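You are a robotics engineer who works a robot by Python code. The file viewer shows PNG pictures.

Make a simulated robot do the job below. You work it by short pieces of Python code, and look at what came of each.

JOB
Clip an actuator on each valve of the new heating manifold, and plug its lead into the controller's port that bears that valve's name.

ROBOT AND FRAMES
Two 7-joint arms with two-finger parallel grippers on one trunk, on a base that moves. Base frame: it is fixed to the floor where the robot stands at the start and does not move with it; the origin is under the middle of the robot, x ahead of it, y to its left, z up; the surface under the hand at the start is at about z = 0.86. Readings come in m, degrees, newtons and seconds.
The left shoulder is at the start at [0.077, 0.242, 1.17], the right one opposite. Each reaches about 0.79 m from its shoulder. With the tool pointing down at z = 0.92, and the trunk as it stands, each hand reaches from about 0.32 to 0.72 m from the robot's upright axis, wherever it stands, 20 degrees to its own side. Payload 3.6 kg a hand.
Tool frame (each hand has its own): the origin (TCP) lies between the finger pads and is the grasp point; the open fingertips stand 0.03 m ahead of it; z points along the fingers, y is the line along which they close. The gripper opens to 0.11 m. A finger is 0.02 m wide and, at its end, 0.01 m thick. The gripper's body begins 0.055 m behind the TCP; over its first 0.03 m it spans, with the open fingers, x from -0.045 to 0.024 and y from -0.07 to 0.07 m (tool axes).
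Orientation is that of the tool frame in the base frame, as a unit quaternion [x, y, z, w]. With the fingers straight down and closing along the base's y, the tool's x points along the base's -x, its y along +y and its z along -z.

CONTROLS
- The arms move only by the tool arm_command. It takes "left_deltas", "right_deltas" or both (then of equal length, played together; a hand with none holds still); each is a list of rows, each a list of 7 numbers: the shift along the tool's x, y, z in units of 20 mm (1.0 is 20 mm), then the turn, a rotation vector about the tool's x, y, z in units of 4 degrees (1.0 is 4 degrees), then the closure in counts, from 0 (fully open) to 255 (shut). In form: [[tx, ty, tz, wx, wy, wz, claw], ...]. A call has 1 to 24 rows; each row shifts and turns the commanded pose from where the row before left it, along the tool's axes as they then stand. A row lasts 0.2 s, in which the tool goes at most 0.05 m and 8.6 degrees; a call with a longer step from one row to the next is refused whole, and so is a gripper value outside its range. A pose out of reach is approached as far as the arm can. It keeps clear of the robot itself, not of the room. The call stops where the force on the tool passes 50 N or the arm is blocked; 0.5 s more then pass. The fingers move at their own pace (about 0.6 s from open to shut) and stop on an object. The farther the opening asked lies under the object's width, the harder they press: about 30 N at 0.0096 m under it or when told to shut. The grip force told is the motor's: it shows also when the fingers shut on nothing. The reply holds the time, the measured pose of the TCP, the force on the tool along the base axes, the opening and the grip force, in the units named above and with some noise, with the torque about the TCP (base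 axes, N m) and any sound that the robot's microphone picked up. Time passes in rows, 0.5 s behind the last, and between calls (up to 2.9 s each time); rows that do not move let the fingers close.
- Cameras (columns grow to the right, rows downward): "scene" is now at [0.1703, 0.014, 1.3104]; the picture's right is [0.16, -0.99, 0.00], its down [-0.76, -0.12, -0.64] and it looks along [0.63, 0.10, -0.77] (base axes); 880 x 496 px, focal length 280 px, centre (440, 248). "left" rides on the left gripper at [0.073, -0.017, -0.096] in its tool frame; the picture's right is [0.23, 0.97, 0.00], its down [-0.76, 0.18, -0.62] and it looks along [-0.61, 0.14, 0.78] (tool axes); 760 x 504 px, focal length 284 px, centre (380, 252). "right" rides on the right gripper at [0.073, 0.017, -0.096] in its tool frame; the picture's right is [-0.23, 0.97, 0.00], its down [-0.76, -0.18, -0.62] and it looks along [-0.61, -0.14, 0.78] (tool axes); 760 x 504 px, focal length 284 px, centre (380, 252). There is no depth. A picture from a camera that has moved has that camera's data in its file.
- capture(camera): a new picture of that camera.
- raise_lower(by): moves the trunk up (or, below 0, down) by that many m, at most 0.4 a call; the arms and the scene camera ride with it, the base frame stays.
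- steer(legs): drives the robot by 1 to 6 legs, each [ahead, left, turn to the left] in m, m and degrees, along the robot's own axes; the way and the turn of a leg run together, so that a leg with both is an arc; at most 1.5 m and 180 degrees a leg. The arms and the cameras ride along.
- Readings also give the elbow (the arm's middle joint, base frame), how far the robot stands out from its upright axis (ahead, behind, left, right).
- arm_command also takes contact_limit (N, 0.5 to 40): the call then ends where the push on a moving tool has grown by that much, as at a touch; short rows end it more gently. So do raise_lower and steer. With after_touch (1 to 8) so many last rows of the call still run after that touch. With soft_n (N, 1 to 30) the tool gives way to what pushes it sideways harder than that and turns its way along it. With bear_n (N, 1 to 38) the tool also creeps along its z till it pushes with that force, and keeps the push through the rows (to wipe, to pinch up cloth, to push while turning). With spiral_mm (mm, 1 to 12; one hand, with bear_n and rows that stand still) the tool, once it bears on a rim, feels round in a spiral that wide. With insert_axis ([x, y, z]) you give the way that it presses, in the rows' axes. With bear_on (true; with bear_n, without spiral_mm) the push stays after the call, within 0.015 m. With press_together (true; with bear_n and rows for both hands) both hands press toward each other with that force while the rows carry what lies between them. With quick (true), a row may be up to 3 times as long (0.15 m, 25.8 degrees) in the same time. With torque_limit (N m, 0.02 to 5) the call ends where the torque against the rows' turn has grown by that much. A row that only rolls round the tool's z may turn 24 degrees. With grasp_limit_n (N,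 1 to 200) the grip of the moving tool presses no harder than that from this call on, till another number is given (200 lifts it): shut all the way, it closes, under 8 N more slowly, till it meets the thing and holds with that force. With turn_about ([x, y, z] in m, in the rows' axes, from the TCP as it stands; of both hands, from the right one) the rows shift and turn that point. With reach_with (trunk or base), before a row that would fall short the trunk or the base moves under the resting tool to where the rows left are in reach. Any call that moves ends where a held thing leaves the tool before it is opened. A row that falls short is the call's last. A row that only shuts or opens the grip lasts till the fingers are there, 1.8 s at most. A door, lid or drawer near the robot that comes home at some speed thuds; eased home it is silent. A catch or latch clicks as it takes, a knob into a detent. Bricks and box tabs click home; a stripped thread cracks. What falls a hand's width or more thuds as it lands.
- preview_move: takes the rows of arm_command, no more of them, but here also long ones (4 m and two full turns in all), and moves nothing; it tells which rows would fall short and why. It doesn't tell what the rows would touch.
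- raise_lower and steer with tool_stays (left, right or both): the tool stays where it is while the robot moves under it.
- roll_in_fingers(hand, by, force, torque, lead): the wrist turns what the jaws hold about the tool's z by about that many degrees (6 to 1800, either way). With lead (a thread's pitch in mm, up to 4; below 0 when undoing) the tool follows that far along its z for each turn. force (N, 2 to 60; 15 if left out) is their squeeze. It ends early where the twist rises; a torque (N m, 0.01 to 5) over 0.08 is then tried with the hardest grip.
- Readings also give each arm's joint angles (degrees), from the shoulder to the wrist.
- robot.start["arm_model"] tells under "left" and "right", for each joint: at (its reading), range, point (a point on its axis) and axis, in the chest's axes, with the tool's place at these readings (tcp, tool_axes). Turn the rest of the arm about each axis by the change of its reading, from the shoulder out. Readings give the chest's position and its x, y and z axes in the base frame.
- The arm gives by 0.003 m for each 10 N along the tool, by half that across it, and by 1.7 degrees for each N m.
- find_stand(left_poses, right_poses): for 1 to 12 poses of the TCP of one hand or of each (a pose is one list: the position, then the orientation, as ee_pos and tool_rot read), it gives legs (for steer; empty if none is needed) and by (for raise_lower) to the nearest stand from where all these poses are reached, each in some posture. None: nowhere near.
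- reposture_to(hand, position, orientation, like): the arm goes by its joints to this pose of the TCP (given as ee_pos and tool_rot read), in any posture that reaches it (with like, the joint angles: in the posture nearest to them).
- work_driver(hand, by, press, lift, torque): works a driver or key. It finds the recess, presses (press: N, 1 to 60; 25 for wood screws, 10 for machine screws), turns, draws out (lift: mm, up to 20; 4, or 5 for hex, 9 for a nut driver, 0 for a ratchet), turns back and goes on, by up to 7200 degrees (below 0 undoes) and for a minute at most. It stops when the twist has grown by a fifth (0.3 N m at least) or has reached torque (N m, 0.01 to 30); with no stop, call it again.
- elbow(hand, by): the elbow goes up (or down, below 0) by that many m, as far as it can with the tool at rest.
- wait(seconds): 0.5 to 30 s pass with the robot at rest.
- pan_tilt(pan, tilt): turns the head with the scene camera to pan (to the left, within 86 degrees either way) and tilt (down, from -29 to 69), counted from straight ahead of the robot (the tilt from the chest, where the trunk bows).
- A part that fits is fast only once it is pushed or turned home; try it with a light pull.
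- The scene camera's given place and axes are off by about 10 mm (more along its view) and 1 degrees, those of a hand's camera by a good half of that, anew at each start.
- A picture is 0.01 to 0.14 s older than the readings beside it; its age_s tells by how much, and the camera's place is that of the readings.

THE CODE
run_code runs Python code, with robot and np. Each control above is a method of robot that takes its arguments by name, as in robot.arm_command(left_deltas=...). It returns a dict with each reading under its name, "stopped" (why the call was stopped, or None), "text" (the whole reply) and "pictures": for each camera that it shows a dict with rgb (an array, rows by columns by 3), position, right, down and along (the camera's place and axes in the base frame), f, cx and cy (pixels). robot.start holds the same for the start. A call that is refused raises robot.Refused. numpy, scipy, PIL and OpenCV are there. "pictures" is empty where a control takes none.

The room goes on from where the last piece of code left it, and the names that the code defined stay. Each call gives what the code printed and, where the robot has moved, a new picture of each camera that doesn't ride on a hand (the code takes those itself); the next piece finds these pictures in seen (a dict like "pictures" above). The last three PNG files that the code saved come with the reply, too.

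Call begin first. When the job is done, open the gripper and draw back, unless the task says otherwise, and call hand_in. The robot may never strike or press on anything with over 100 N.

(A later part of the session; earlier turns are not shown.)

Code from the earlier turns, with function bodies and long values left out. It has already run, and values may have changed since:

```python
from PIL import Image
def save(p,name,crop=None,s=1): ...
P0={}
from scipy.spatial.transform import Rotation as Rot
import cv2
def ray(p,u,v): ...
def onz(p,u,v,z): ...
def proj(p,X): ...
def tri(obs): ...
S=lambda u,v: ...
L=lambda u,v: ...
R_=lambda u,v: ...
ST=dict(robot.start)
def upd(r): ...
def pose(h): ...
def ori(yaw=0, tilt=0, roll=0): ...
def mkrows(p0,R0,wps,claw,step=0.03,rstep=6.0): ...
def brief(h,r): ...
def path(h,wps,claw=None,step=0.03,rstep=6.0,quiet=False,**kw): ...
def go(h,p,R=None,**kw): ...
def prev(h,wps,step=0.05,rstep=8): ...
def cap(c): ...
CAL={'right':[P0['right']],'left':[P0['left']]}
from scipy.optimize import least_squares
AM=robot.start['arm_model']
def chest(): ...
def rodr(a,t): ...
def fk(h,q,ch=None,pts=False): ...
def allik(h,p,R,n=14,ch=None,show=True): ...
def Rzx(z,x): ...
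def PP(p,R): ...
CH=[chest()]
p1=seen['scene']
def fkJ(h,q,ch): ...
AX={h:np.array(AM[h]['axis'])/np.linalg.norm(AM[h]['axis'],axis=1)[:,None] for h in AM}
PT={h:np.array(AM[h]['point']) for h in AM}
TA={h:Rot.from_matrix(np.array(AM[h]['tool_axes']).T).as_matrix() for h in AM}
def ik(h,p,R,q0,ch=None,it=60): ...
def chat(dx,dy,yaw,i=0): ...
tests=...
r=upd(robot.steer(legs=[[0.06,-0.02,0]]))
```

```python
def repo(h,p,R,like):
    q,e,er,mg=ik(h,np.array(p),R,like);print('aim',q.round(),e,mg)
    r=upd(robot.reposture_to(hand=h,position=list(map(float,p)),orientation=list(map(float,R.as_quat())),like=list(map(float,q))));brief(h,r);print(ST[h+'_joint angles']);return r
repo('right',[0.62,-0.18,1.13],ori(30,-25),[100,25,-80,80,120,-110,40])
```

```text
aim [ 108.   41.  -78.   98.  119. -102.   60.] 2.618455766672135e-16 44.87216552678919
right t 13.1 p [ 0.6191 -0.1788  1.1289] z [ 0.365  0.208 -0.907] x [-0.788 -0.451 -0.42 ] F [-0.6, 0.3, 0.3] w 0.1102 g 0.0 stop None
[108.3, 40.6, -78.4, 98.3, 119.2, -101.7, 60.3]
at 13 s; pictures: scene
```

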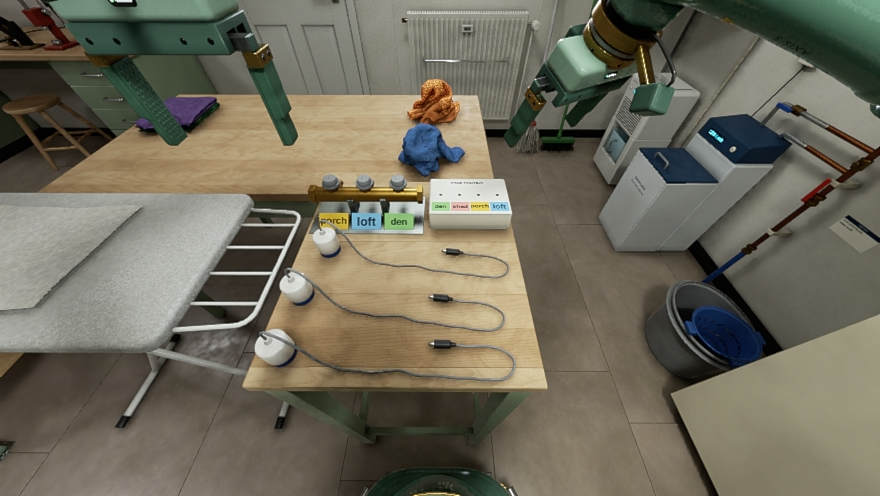

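```python
def camtool(p):
    Rc=np.c_[p['right'],p['down'],p['along']]
    return p['tR'].inv().apply(p['position']-p['tp']),p['tR'].inv().as_matrix()@Rc
NOM={h:camtool(CAL[h][0]) for h in CAL}
print(NOM)
def lookpose(h,T,R,dist,uv=(380,160)):
    t,Rc=NOM[h];d=Rc@np.array([(uv[0]-380)/283.6,(uv[1]-252)/283.6,1]);d/=np.linalg.norm(d)
    return np.array(T)-R.apply(t+d*dist)
def snap(h):
    upd(robot.wait(seconds=0.5));return cap(h)
CAL={'right':[],'left':[]}
for yaw,tilt,dist,T in [(0,0,0.25,[0.70,-0.08,0.91]),(45,-10,0.25,[0.70,-0.08,0.91]),(90,-10,0.25,[0.70,-0.08,0.91]),(135,0,0.25,[0.68,-0.08,0.91]),(180,10,0.25,[0.66,-0.08,0.91]),(90,0,0.28,[0.58,-0.05,0.87])]:
    R=ori(yaw,tilt);p=lookpose('right',T,R,dist);print(p)
    assert p[2]>1.02
    go('right',p,R);print(ST['right_joint angles']);CAL['right'].append(snap('right'))
def sheet(ps,name,cols=2,s=1):
    ims=[cv2.resize(p['rgb'],None,fx=s,fy=s) for p in ps]
    while len(ims)%cols: ims.append(np.zeros_like(ims[0]))
    Image.fromarray(np.vstack([np.hstack(ims[i:i+cols]) for i in range(0,len(ims),cols)])).save(name)
sheet(CAL['right'],'a.png')
```

```text
{'right': (array([ 0.0731,  0.0151, -0.0972]), array([[-0.2274, -0.7616, -0.6069],
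       [ 0.9738, -0.1773, -0.1423],
       [ 0.0008, -0.6233,  0.782 ]])), 'left': (array([ 0.0745, -0.017 , -0.095 ]), array([[ 0.2236, -0.7629, -0.6066],
       [ 0.9747,  0.1754,  0.1386],
       [ 0.0006, -0.6222,  0.7829]]))}
[ 0.6875 -0.0749  1.0469]
right t 15.6 p [ 0.6882 -0.0773  1.0495] z [ 0.008  0.004 -1.   ] x [-1.     0.    -0.008] F [0.3, -0.1, -0.7] w 0.1102 g 0.1 stop None
    right joints allow a turn about the tool's z of: [100.0, -260.0]
[107.1, 0.5, -92.0, 39.3, 135.1, -116.0, 77.6]
[ 0.6709 -0.1019  1.0426]
right t 18.0 p [ 0.6718 -0.1003  1.0424] z [ 0.118  0.12  -0.986] x [-0.698 -0.696 -0.169] F [-0.5, 0.1, 0.5] w 0.1102 g 0.0 stop None
    right joints allow a turn about the tool's z of: [160.0, -230.0]
[101.1, 16.5, -81.3, 66.6, 122.1, -108.6, 39.9]
[ 0.6949 -0.116   1.0426]
right t 20.5 p [ 0.6945 -0.1144  1.0437] z [-0.005  0.173 -0.985] x [ 0.005 -0.985 -0.173] F [0.0, -0.4, 0.0] w 0.1102 g 0.1 stop None
    right joints allow a turn about the tool's z of: [200.0, -170.0]
[97.9, 10.1, -70.8, 47.3, 125.3, -120.0, -12.5]
[ 0.6852 -0.0924  1.0469]
right t 23.1 p [ 0.6854 -0.0953  1.0474] z [ 0.001 -0.009 -1.   ] x [ 0.708 -0.706  0.007] F [-0.4, 1.0, 0.0] w 0.1102 g 0.0 stop None
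    right joints allow a turn about the tool's z of: [240.0, -130.0]
[98.0, 2.8, -68.5, 44.6, 121.0, -131.4, -47.7]
[ 0.6485 -0.0851  1.047 ]
right t 25.4 p [ 0.6485 -0.0839  1.0482] z [ 0.175  0.008 -0.984] x [0.985 0.001 0.175] F [0.2, -0.6, -0.4] w 0.1102 g 0.0 stop None
    right joints allow a turn about the tool's z of: [290.0, -110.0]
[92.1, 12.1, -64.8, 74.1, 115.6, -131.9, -76.7]
[ 0.5725 -0.0727  1.035 ]
right t 29.6 p [ 0.5724 -0.0739  1.034 ] z [ 0.004 -0.001 -1.   ] x [ 0.004 -1.     0.001] F [0.9, 0.7, 0.4] w 0.1102 g 0.1 stop None
    right joints allow a turn about the tool's z of: [190.0, -220.0]
[104.6, 18.1, -87.9, 86.6, 132.9, -115.3, 16.9]
at 30 s; pictures: scene, a.png
```

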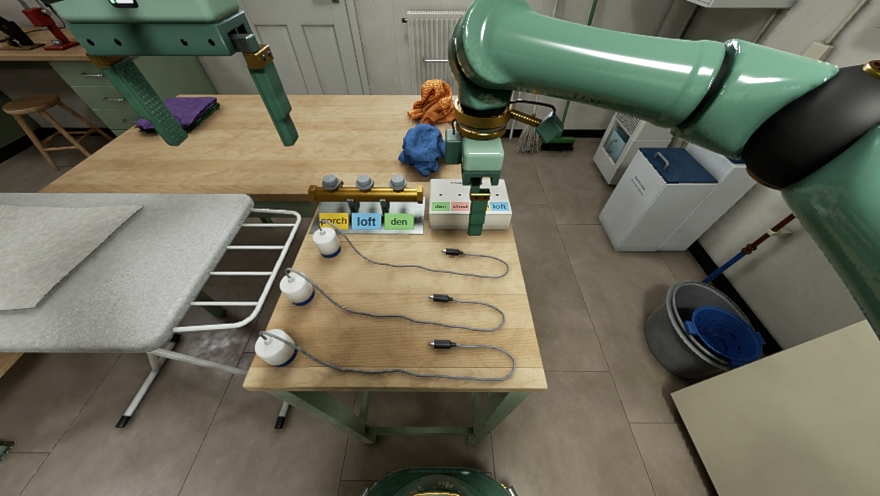

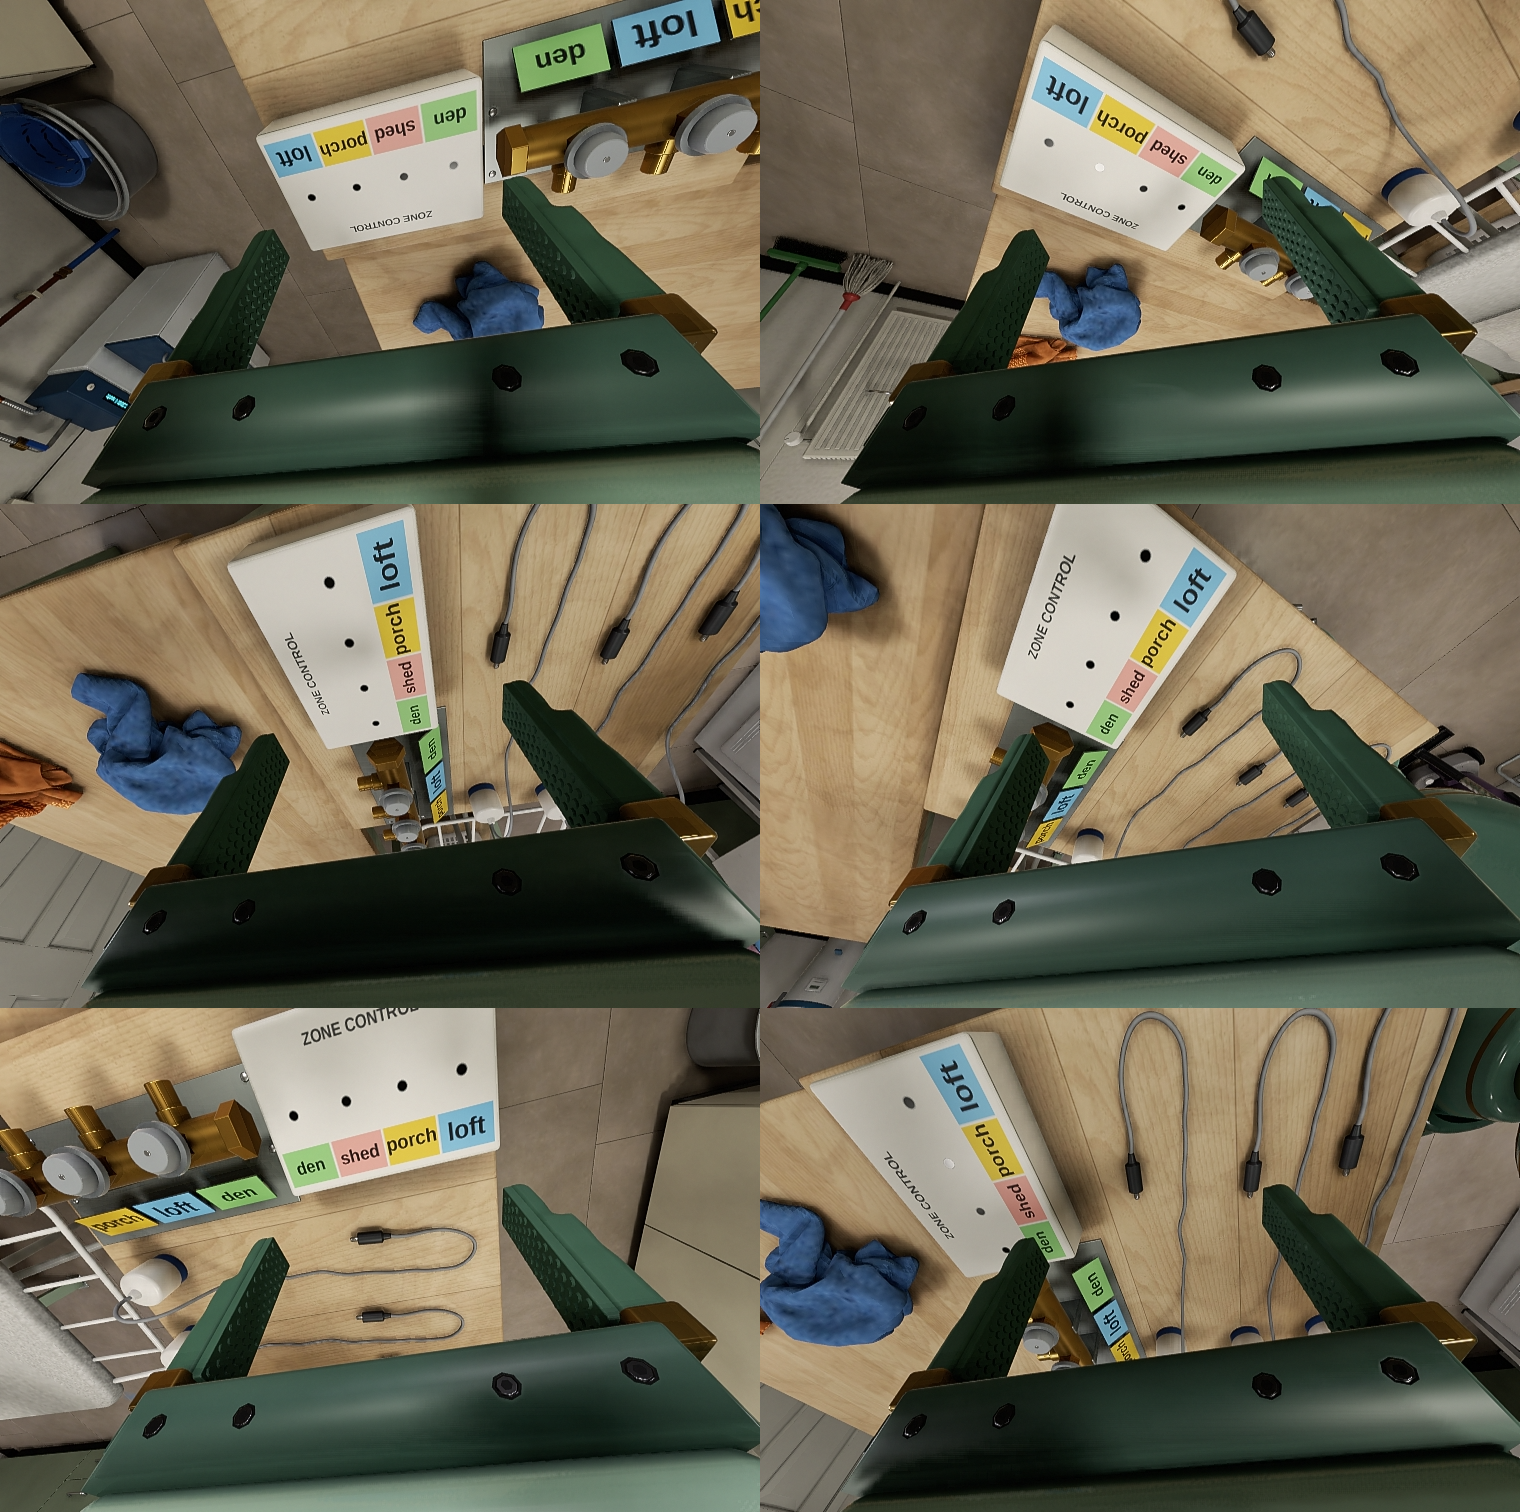

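```python
for p in CAL['right']:
    t,Rc=camtool(p);print(t,np.degrees(Rot.from_matrix(NOM['right'][1].T@Rc).as_rotvec()))
go('right',[0.55,-0.25,1.10],ori(90,-15))
for yaw,tilt,dist,T in [(0,-10,0.23,[0.69,0.15,0.97]),(-45,-10,0.23,[0.69,0.12,0.97]),(-90,-10,0.23,[0.69,0.10,0.97]),(-135,0,0.23,[0.68,0.12,0.97]),(-180,15,0.23,[0.66,0.12,0.97]),(-90,0,0.28,[0.53,0.17,0.90])]:
    R=ori(yaw,tilt);p=lookpose('left',T,R,dist);print(p)
    assert p[2]>1.06
    go('left',p,R);print(ST['left_joint angles']);CAL['left'].append(snap('left'))
sheet(CAL['left'],'a.png')
```

```text
[ 0.0727  0.0171 -0.0963] [ 0.1407 -0.0709  0.0039]
[ 0.073   0.0175 -0.0954] [ 0.0146 -0.0471  0.1238]
[ 0.0739  0.0173 -0.0956] [ 0.0264  0.1073 -0.0515]
[ 0.0729  0.0167 -0.0971] [ 0.0316  0.0982 -0.0407]
[ 0.073   0.0188 -0.0964] [0.0286 0.1476 0.0389]
[ 0.0731  0.0182 -0.0984] [ 0.0528 -0.0594 -0.0145]
right t 31.9 p [ 0.5517 -0.2495  1.1009] z [-0.001  0.262 -0.965] x [-0.002 -0.965 -0.262] F [0.7, 0.6, -0.8] w 0.1102 g 0.1 stop None
    right joints allow a turn about the tool's z of: [210.0, -210.0]
[0.6651 0.1491 1.0879]
left t 33.9 p [0.6641 0.1486 1.0851] z [ 0.169  0.    -0.986] x [-0.986 -0.004 -0.169] F [0.6, 0.2, -0.3] w 0.1102 g 0.0 stop None
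    left joints allow a turn about the tool's z of: [280.0, -120.0]
[123.3, 25.6, -111.4, 75.1, 135.1, -94.8, 74.3]
[0.6718 0.137  1.0879]
left t 37.0 p [0.6716 0.1367 1.0921] z [ 0.128 -0.122 -0.984] x [-0.694  0.697 -0.177] F [0.0, -0.9, 0.2] w 0.1102 g 0.0 stop None
    left joints allow a turn about the tool's z of: [230.0, -160.0]
[115.3, 26.3, -97.7, 69.6, 135.5, -101.8, 29.3]
[0.6891 0.1249 1.0879]
left t 39.5 p [0.6887 0.1265 1.0847] z [-0.    -0.175 -0.985] x [ 0.001  0.985 -0.175] F [0.1, -0.6, -0.8] w 0.1102 g 0.1 stop None
    left joints allow a turn about the tool's z of: [180.0, -200.0]
[109.9, 18.7, -88.9, 52.1, 141.7, -114.9, -17.1]
[0.6823 0.1235 1.0904]
left t 41.8 p [0.6829 0.124  1.0923] z [-0.004 -0.002 -1.   ] x [ 0.707  0.707 -0.004] F [0.2, 0.7, 1.1] w 0.1102 g 0.1 stop None
    left joints allow a turn about the tool's z of: [140.0, -240.0]
[108.3, 14.3, -82.8, 51.2, 137.3, -129.0, -51.2]
[0.6328 0.1209 1.0874]
left t 44.4 p [0.6327 0.1199 1.086 ] z [ 0.26  -0.001 -0.966] x [ 0.966 -0.008  0.26 ] F [0.0, 0.0, -1.2] w 0.1102 g 0.0 stop None
    left joints allow a turn about the tool's z of: [110.0, -290.0]
[100.4, 28.5, -73.4, 88.9, 120.5, -123.4, -79.9]
[0.5253 0.1912 1.0673]
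left t 48.5 p [0.5255 0.1921 1.0682] z [ 0.004 -0.001 -1.   ] x [-0.003  1.    -0.001] F [-0.4, -0.1, -0.5] w 0.1102 g 0.1 stop None
    left joints allow a turn about the tool's z of: [220.0, -190.0]
[118.4, 46.9, -98.0, 108.4, 140.3, -111.5, 7.3]
at 49 s; pictures: scene, a.png
```

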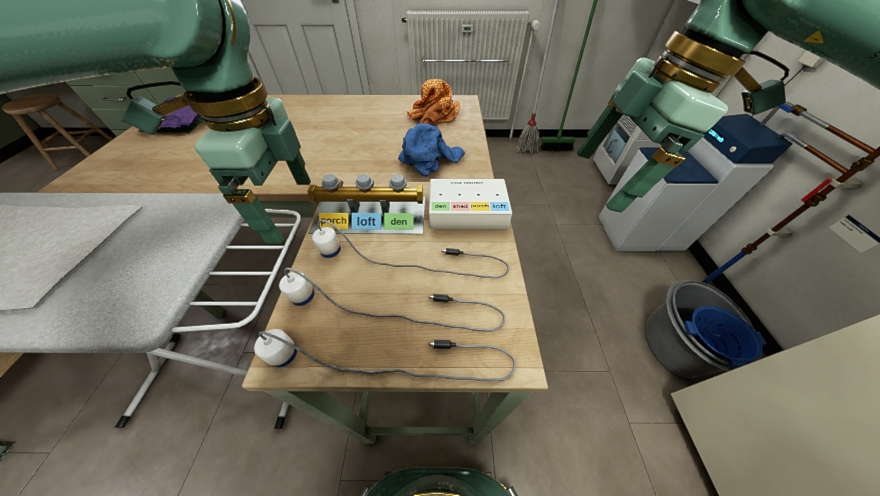

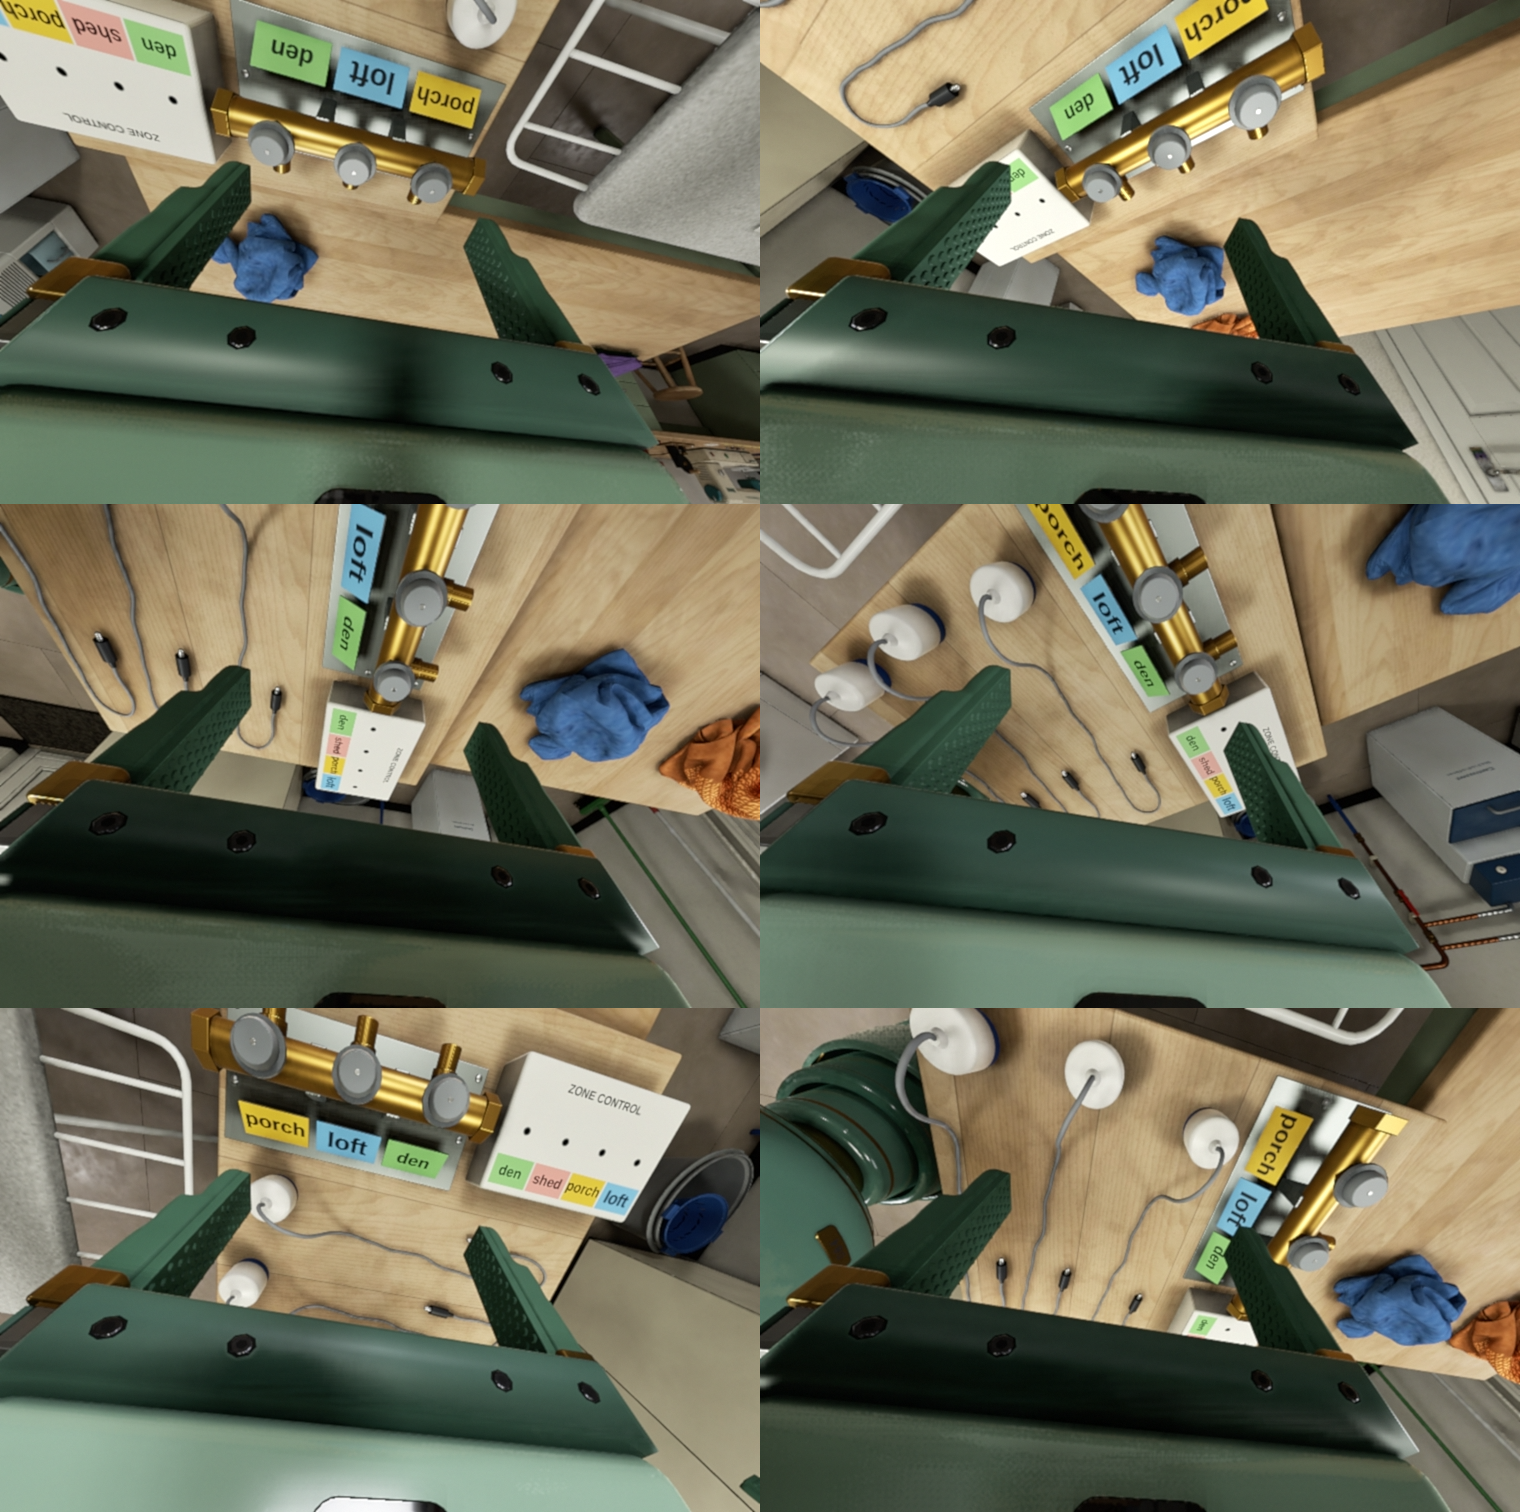

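```python
def blob(p,u,v,r=8,sign=-1):
    g=p['rgb'].astype(float).mean(2)
    for it in range(3):
        x0,y0=int(round(u))-r,int(round(v))-r
        w=g[y0:y0+2*r+1,x0:x0+2*r+1];bg=np.median(np.r_[w[0],w[-1],w[:,0],w[:,-1]])
        d=np.clip(sign*(w-bg),0,None);d=np.clip(d-0.25*d.max(),0,0.5*d.max());yy,xx=np.mgrid[:2*r+1,:2*r+1]
        u,v=x0+(d*xx).sum()/d.sum(),y0+(d*yy).sum()/d.sum()
    return u+0.5,v+0.5
OB=[]
def add(h,i,name,u,v,ref=True,r=8):
    p=CAL[h][i];u-=760*(i%2);v-=504*(i//2)
    if ref:u,v=blob(p,u,v,r)
    OB.append((h,p,name,u,v))
for i,d in enumerate([dict(loft=(312,197),porch=(357,187),shed=(404,176),den=(453,165)),dict(loft=(1048,142),shed=(1143,188),den=(1181,207)),dict(loft=(329,582),porch=(349,643),shed=(364,688),den=(375,723)),dict(loft=(1145,555),porch=(1115,616),shed=(1090,664),den=(1069,704)),dict(loft=(461,1069),porch=(402,1085),shed=(346,1101),den=(293,1115)),dict(loft=(908,1102),shed=(980,1211))]):
    for k,(u,v) in d.items(): add('right',i,'p_'+k,u,v,r=9)
for i,d in enumerate([dict(porch=(61,71),shed=(119,86),den=(173,100)),dict(shed=(1017,214),den=(1041,200)),dict(den=(373,729),shed=(366,751),porch=(360,770),loft=(355,786)),dict(),dict(den=(527,1131),shed=(565,1142),porch=(602,1152),loft=(637,1162)),dict(den=(1227,1329))]):
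    for k,(u,v) in d.items(): add('left',i,'p_'+k,u,v,r=8 if i in(0,4) else 4)
pins={('left',0):dict(den=(269,150),loft=(353,173),porch=(429,194)),('left',1):dict(den=(1100,189),loft=(1168,156),porch=(1258,111)),('left',2):dict(den=(393,689),loft=(422,606)),('left',3):dict(den=(1194,679),loft=(1159,597)),('left',4):dict(porch=(254,1041),loft=(357,1072),den=(450,1099)),('left',5):dict(porch=(1370,1192),loft=(1311,1259)),('right',0):dict(den=(606,159),loft=(732,132)),('right',1):dict(den=(1265,272)),('right',4):dict(den=(144,1153),loft=(62,1178)),('right',2):dict(den=(392,806)),('right',5):dict(den=(1038,1338))}
tiles=[];PINL=[]
for (h,i),d in pins.items():
    for k,(u,v) in d.items():
        u-=760*(i%2);v-=504*(i//2);PINL.append((h,i,k,u,v))
        t=cv2.resize(CAL[h][i]['rgb'][v-10:v+10,u-10:u+10],None,fx=10,fy=10,interpolation=cv2.INTER_CUBIC)
        cv2.drawMarker(t,(100,100),(255,0,0),cv2.MARKER_CROSS,10,1);cv2.putText(t,str(len(tiles)),(3,18),0,0.6,(255,255,0),2);tiles.append(t)
while len(tiles)%6:tiles.append(tiles[0]*0)
Image.fromarray(np.vstack([np.hstack(tiles[i:i+6]) for i in range(0,len(tiles),6)])).save('a.png')
```

```text
at 49 s; pictures: a.png
```

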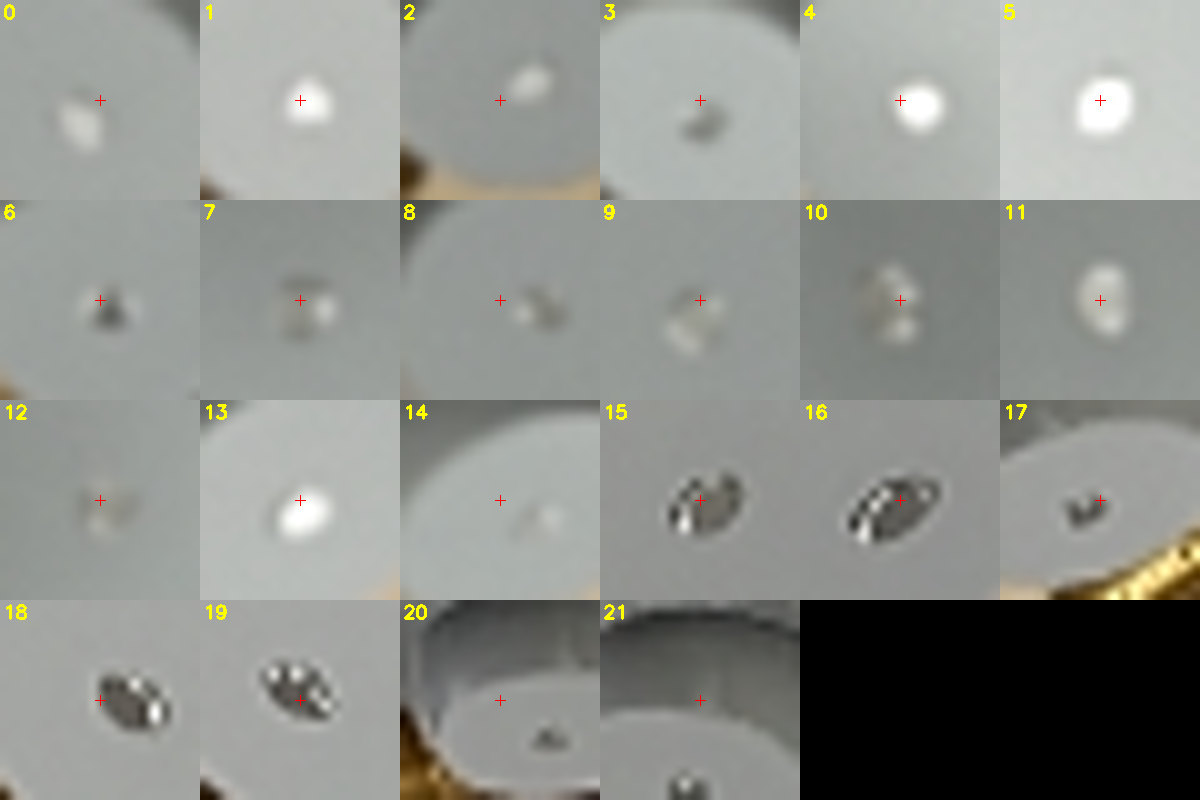

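```python
cen=[(82,126),(308,102),(529,83),(703,122),(918,106),(1104,105),(108,310),(306,308),(541,310),(693,321),(892,305),(1104,301),(107,511),(303,514),(539,519),(706,506),(894,510),(1087,511),(135,704),(299,691),(549,739),(688,790)]
for j,((h,i,k,u,v),(a,b)) in enumerate(zip(PINL,cen)):
    OB.append((h,CAL[h][i],'v_'+k,u+(a-200*(j%6)-100)/10,v+(b-200*(j//6)-100)/10))
COR={h:np.zeros(6) for h in('left','right','scene')}
def fix(p,c=None):
    c=COR[p['cam']] if c is None else c
    Rc=np.c_[p['right'],p['down'],p['along']];R2=Rc@cv2.Rodrigues(c[3:6])[0]
    q=dict(p);q.update(position=p['position']+Rc@c[:3],right=R2[:,0],down=R2[:,1],along=R2[:,2]);return q
def ba(OB,hs=('left','right'),sp=0.0005,sr=0.0015):
    names=sorted({o[2] for o in OB});pics=[]
    for o in OB:
        if not any(o[1] is q for q in pics):pics.append(o[1])
    X0=np.array([tri([(fix(o[1]),o[3],o[4]) for o in OB if o[2]==n])[0] for n in names])
    grp=[[ (names.index(o[2]),o[3],o[4]) for o in OB if o[1] is q] for q in pics];grp=[np.array(g) for g in grp]
    nh=len(hs);npz=len(pics)
    def f(x):
        C=x[:6*nh].reshape(nh,6);D=x[6*nh:6*nh+6*npz].reshape(-1,6);X=x[6*nh+6*npz:].reshape(-1,3);res=[]
        for q,g,d in zip(pics,grp,D):
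            res.append(((proj(fix(q,C[hs.index(q['cam'])]+d),X[g[:,0].astype(int)])-g[:,1:])/0.4).ravel())
        return np.concatenate(res+[(C/[.005,.005,.008,.012,.012,.012]).ravel(),(D/[sp,sp,sp,sr,sr,sr]).ravel()])
    s=least_squares(f,np.r_[np.concatenate([COR[h] for h in hs]),np.zeros(6*npz),X0.ravel()],x_scale=0.001,loss='soft_l1',f_scale=2)
    C=s.x[:6*nh].reshape(nh,6);X=s.x[6*nh+6*npz:].reshape(-1,3);sd=np.sqrt(np.diag(np.linalg.inv(s.jac.T@s.jac)))
    print('rms px',0.4*np.sqrt(np.mean(s.fun[:2*len(OB)]**2)))
    for j,(h,c) in enumerate(zip(hs,C)): print(h,c[:3]*1000,np.degrees(c[3:]),'sd',sd[6*j:6*j+3]*1000,np.degrees(sd[6*j+3:6*j+6]));COR[h]=c
    print('pose dev mm',np.abs(s.x[6*nh:6*nh+6*npz].reshape(-1,6)).max(0)*1000)
    return dict(zip(names,X))
W=ba(OB)
for k in W:print(k,W[k])
```

```text
rms px 0.12143497909778261
left [4.1687 2.22   1.2601] [ 0.1591  1.0453 -0.7127] sd [0.542  1.3392 1.5299] [0.1324 0.1006 0.1155]
right [-2.8075 -3.95    2.3071] [ 0.0494 -0.1936  0.326 ] sd [0.555  1.3155 1.6399] [0.1615 0.1177 0.1174]
pose dev mm [0.531  0.4336 0.5151 1.0133 1.246  0.6392]
p_den [ 0.7168 -0.0236  0.9121]
p_loft [ 0.717  -0.15    0.9121]
p_porch [ 0.7169 -0.1078  0.912 ]
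p_shed [ 0.7168 -0.0657  0.9121]
v_den [0.7166 0.0685 0.9561]
v_loft [0.7167 0.1408 0.9561]
v_porch [0.7166 0.2126 0.9561]
at 49 s; pictures: none, as the robot has not moved
```

```python
def crop(p,X,r=60,s=5,draw=None):
    q=fix(p);u,v=proj(q,X);u0,v0=int(u)-r,int(v)-r
    pad=cv2.copyMakeBorder(p['rgb'],400,400,400,400,cv2.BORDER_CONSTANT)
    if not(-400<u0<p['rgb'].shape[1] and -400<v0<p['rgb'].shape[0]):return np.zeros((2*r*s,2*r*s,3),np.uint8)
    t=cv2.resize(pad[v0+400:v0+400+2*r,u0+400:u0+400+2*r],None,fx=s,fy=s,interpolation=cv2.INTER_CUBIC)
    for pts in draw or []:
        pp=(proj(q,np.array(pts))-[u0,v0])*s-0.5
        if len(pp)==1: cv2.drawMarker(t,tuple(int(round(a)) for a in pp[0]),(255,0,0),cv2.MARKER_CROSS,10,1)
        else: cv2.polylines(t,[np.round(pp*16).astype(np.int32)],False,(255,0,0),1,cv2.LINE_AA,4)
    cv2.putText(t,f'{u0},{v0} x{s}',(3,16),0,0.5,(255,0,255),1)
    return t
def grid(ts,name,cols=3):
    ts=list(ts)
    while len(ts)%cols:ts.append(ts[0]*0)
    Image.fromarray(np.vstack([np.hstack(ts[i:i+cols]) for i in range(0,len(ts),cols)])).save(name)
def circ(c,r,ax=(0,0,1),n=40):
    ax=np.array(ax,float);ax/=np.linalg.norm(ax);a=np.cross(ax,[0.9,0.1,0.3]);a/=np.linalg.norm(a);b=np.cross(ax,a);t=np.linspace(0,2*np.pi,n)
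    return np.array(c)+r*(np.outer(np.cos(t),a)+np.outer(np.sin(t),b))
CL_=CAL['left'];CR_=CAL['right']
A1=[0.588,0.198,0.89]
grid([crop(p,A1,50,5) for p in(CL_[0],CL_[3],CL_[4],CL_[5],CR_[1],CR_[4])],'a.png')
grid([crop(p,W['v_den'],50,5) for p in(CL_[0],CL_[2],CL_[4],CR_[0],CR_[1],CR_[2])],'b.png')
grid([crop(p,[0.58,-0.05,0.867],35,7) for p in(CL_[1],CR_[1],CR_[2],CR_[3],CR_[4],CR_[5])],'c.png')
```

```text
at 49 s; pictures: a.png, b.png, c.png
```

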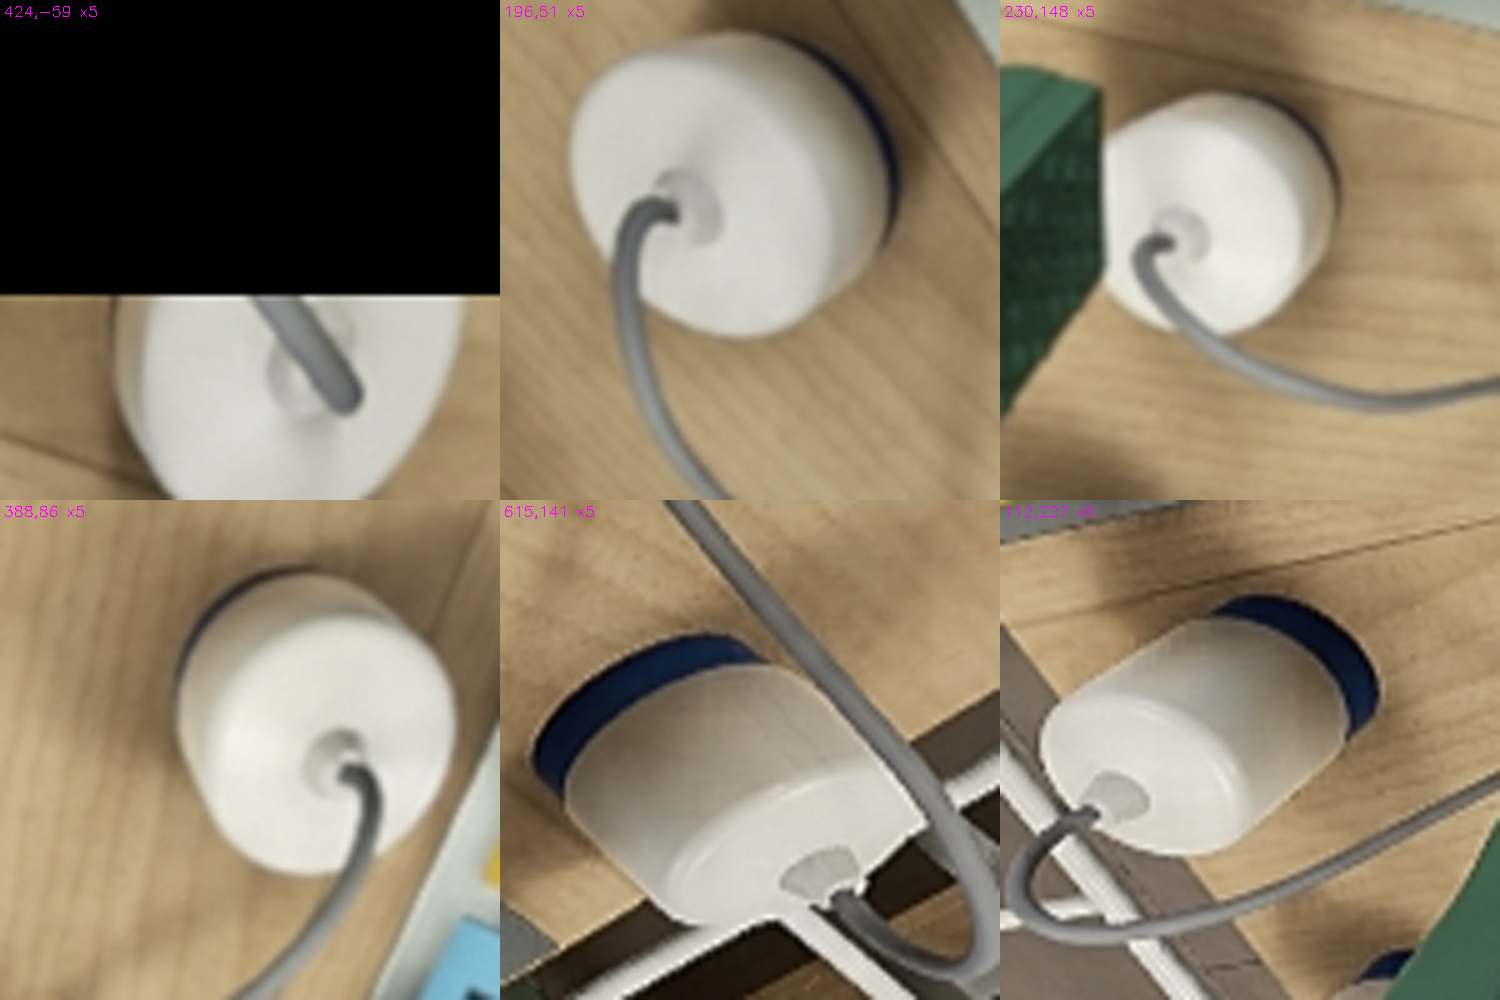

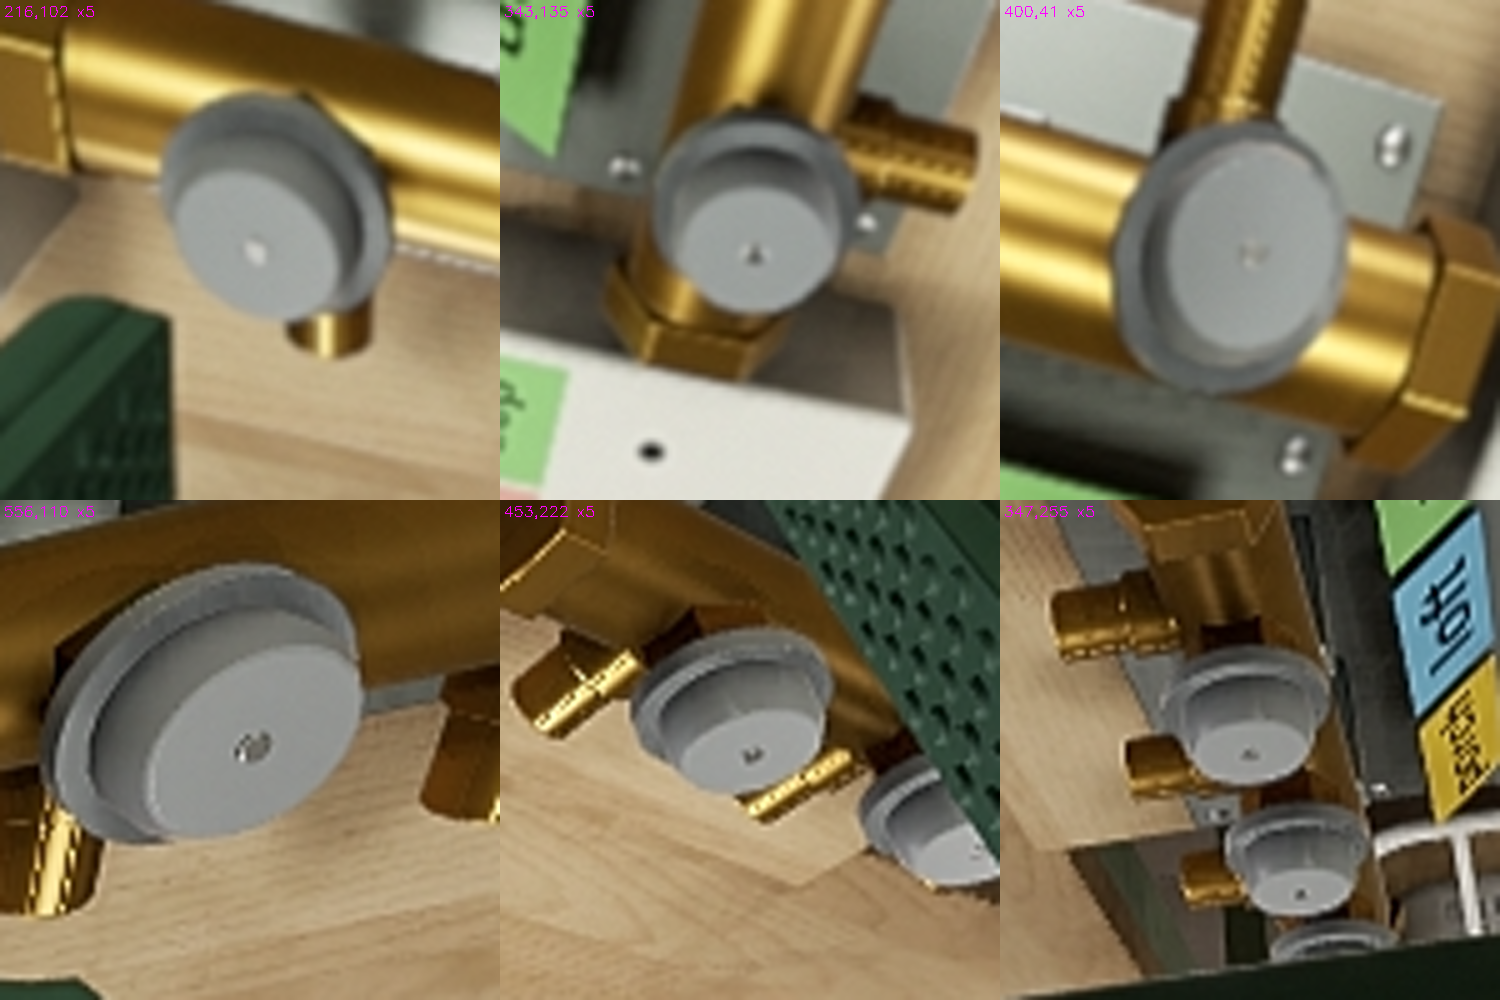

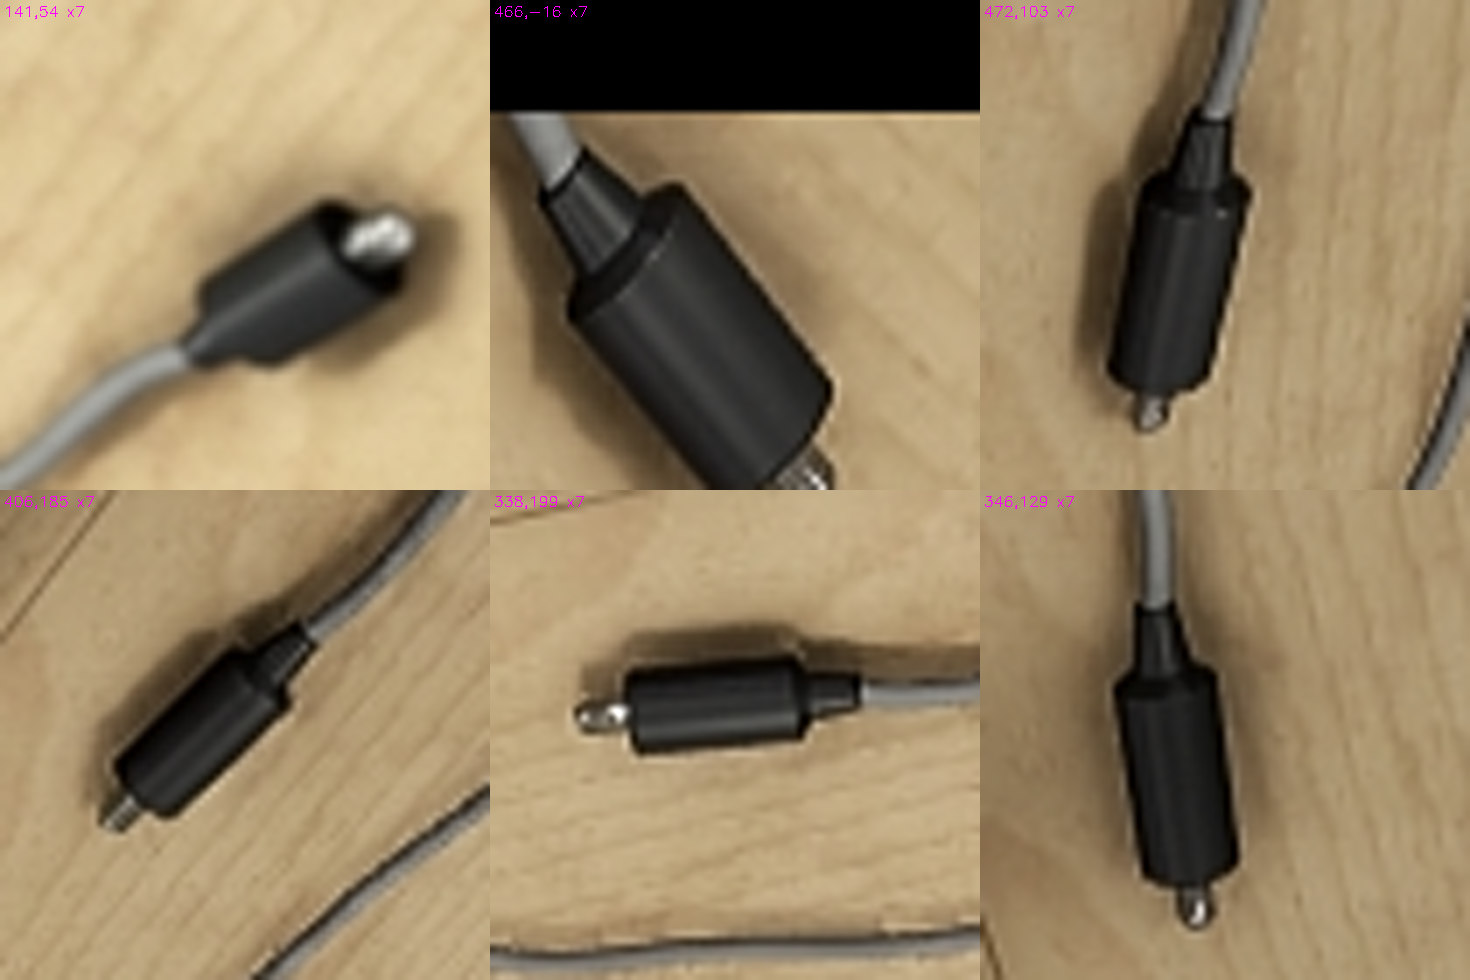

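```python
def tp(p,u0,v0,s,a,b,n): return (fix(p),u0+(a%n)/s,v0+(b%n)/s)
# actuator 1 gland tip
g1=tri([tp(CL_[3],196,51,5,672,211,500),tp(CL_[4],230,148,5,1166,243,500),tp(CL_[5],388,86,5,347,771,500),tp(CR_[1],615,141,5,842,898,500),tp(CR_[4],113,227,5,1091,814,500)]);print(g1)
tip=tri([tp(CR_[2],472,103,7,1149,422,490),tp(CR_[3],406,185,7,110,821,490),tp(CR_[4],338,199,7,585,718,490),tp(CR_[5],346,129,7,1196,916,490),tp(CL_[1],141,54,7,397,232,490)]);print(tip)
tail=tri([tp(CR_[2],472,103,7,1215,112,490),tp(CR_[3],406,185,7,310,634,490),tp(CR_[4],338,199,7,862,692,490),tp(CR_[5],346,129,7,1156,606,490),tp(CL_[1],141,54,7,187,355,490),tp(CR_[1],466,-16,7,562,170,490)]);print(tail)
ZT=0.86
def actm(c,zb=ZT,R=0.0215,H=0.054): 
    c=np.array([c[0],c[1],0]);return [circ(c+[0,0,zb],R),circ(c+[0,0,zb+0.009],R),circ(c+[0,0,zb+H],R),[c+[0,0,zb+H+0.01]]]
grid([crop(p,A1,50,5,actm(g1[0])) for p in(CL_[0],CL_[3],CL_[4],CL_[5],CR_[1],CR_[4])],'a.png')
def valm(c):
    c=np.array(c);return [circ(c+[0,0,-0.001],0.013),circ(c+[0,0,-0.014],0.014),circ(c+[0,0,-0.014],0.019),circ(c+[0,0,-0.018],0.019)]
grid([crop(p,W['v_den'],50,5,valm(W['v_den'])) for p in(CL_[0],CL_[2],CL_[4],CR_[0],CR_[1],CR_[2])],'b.png')
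def plugm(t,ax):
    ax=np.array(ax)/np.linalg.norm(ax);t=np.array(t)
    return [circ(t-ax*0.001,0.0027,ax),circ(t-ax*0.009,0.0075,ax),circ(t-ax*0.039,0.0075,ax),circ(t-ax*0.049,0.003,ax)]
print(np.linalg.norm(tip[0]-tail[0]))
grid([crop(p,[0.58,-0.05,0.867],35,7,plugm(tip[0],tip[0]-tail[0])) for p in(CL_[1],CR_[1],CR_[2],CR_[3],CR_[4],CR_[5])],'c.png')
```

```text
(array([0.5956, 0.207 , 0.9216]), [[0.6, 0.6], [0.2, -0.0], [-0.5, -0.3], [0.1, -0.8], [-1.9, -0.1]])
(array([ 0.59  , -0.0274,  0.8695]), [[-0.1, -0.6], [0.7, 0.4], [-0.8, -0.2], [-0.1, -0.1], [0.2, 0.3]])
(array([ 0.5847, -0.0708,  0.8692]), [[0.0, -0.2], [0.3, 0.3], [-0.7, 0.1], [-0.1, -0.6], [0.9, 0.8], [0.6, -0.9]])
0.04372061913868435
at 49 s; pictures: a.png, b.png, c.png
```

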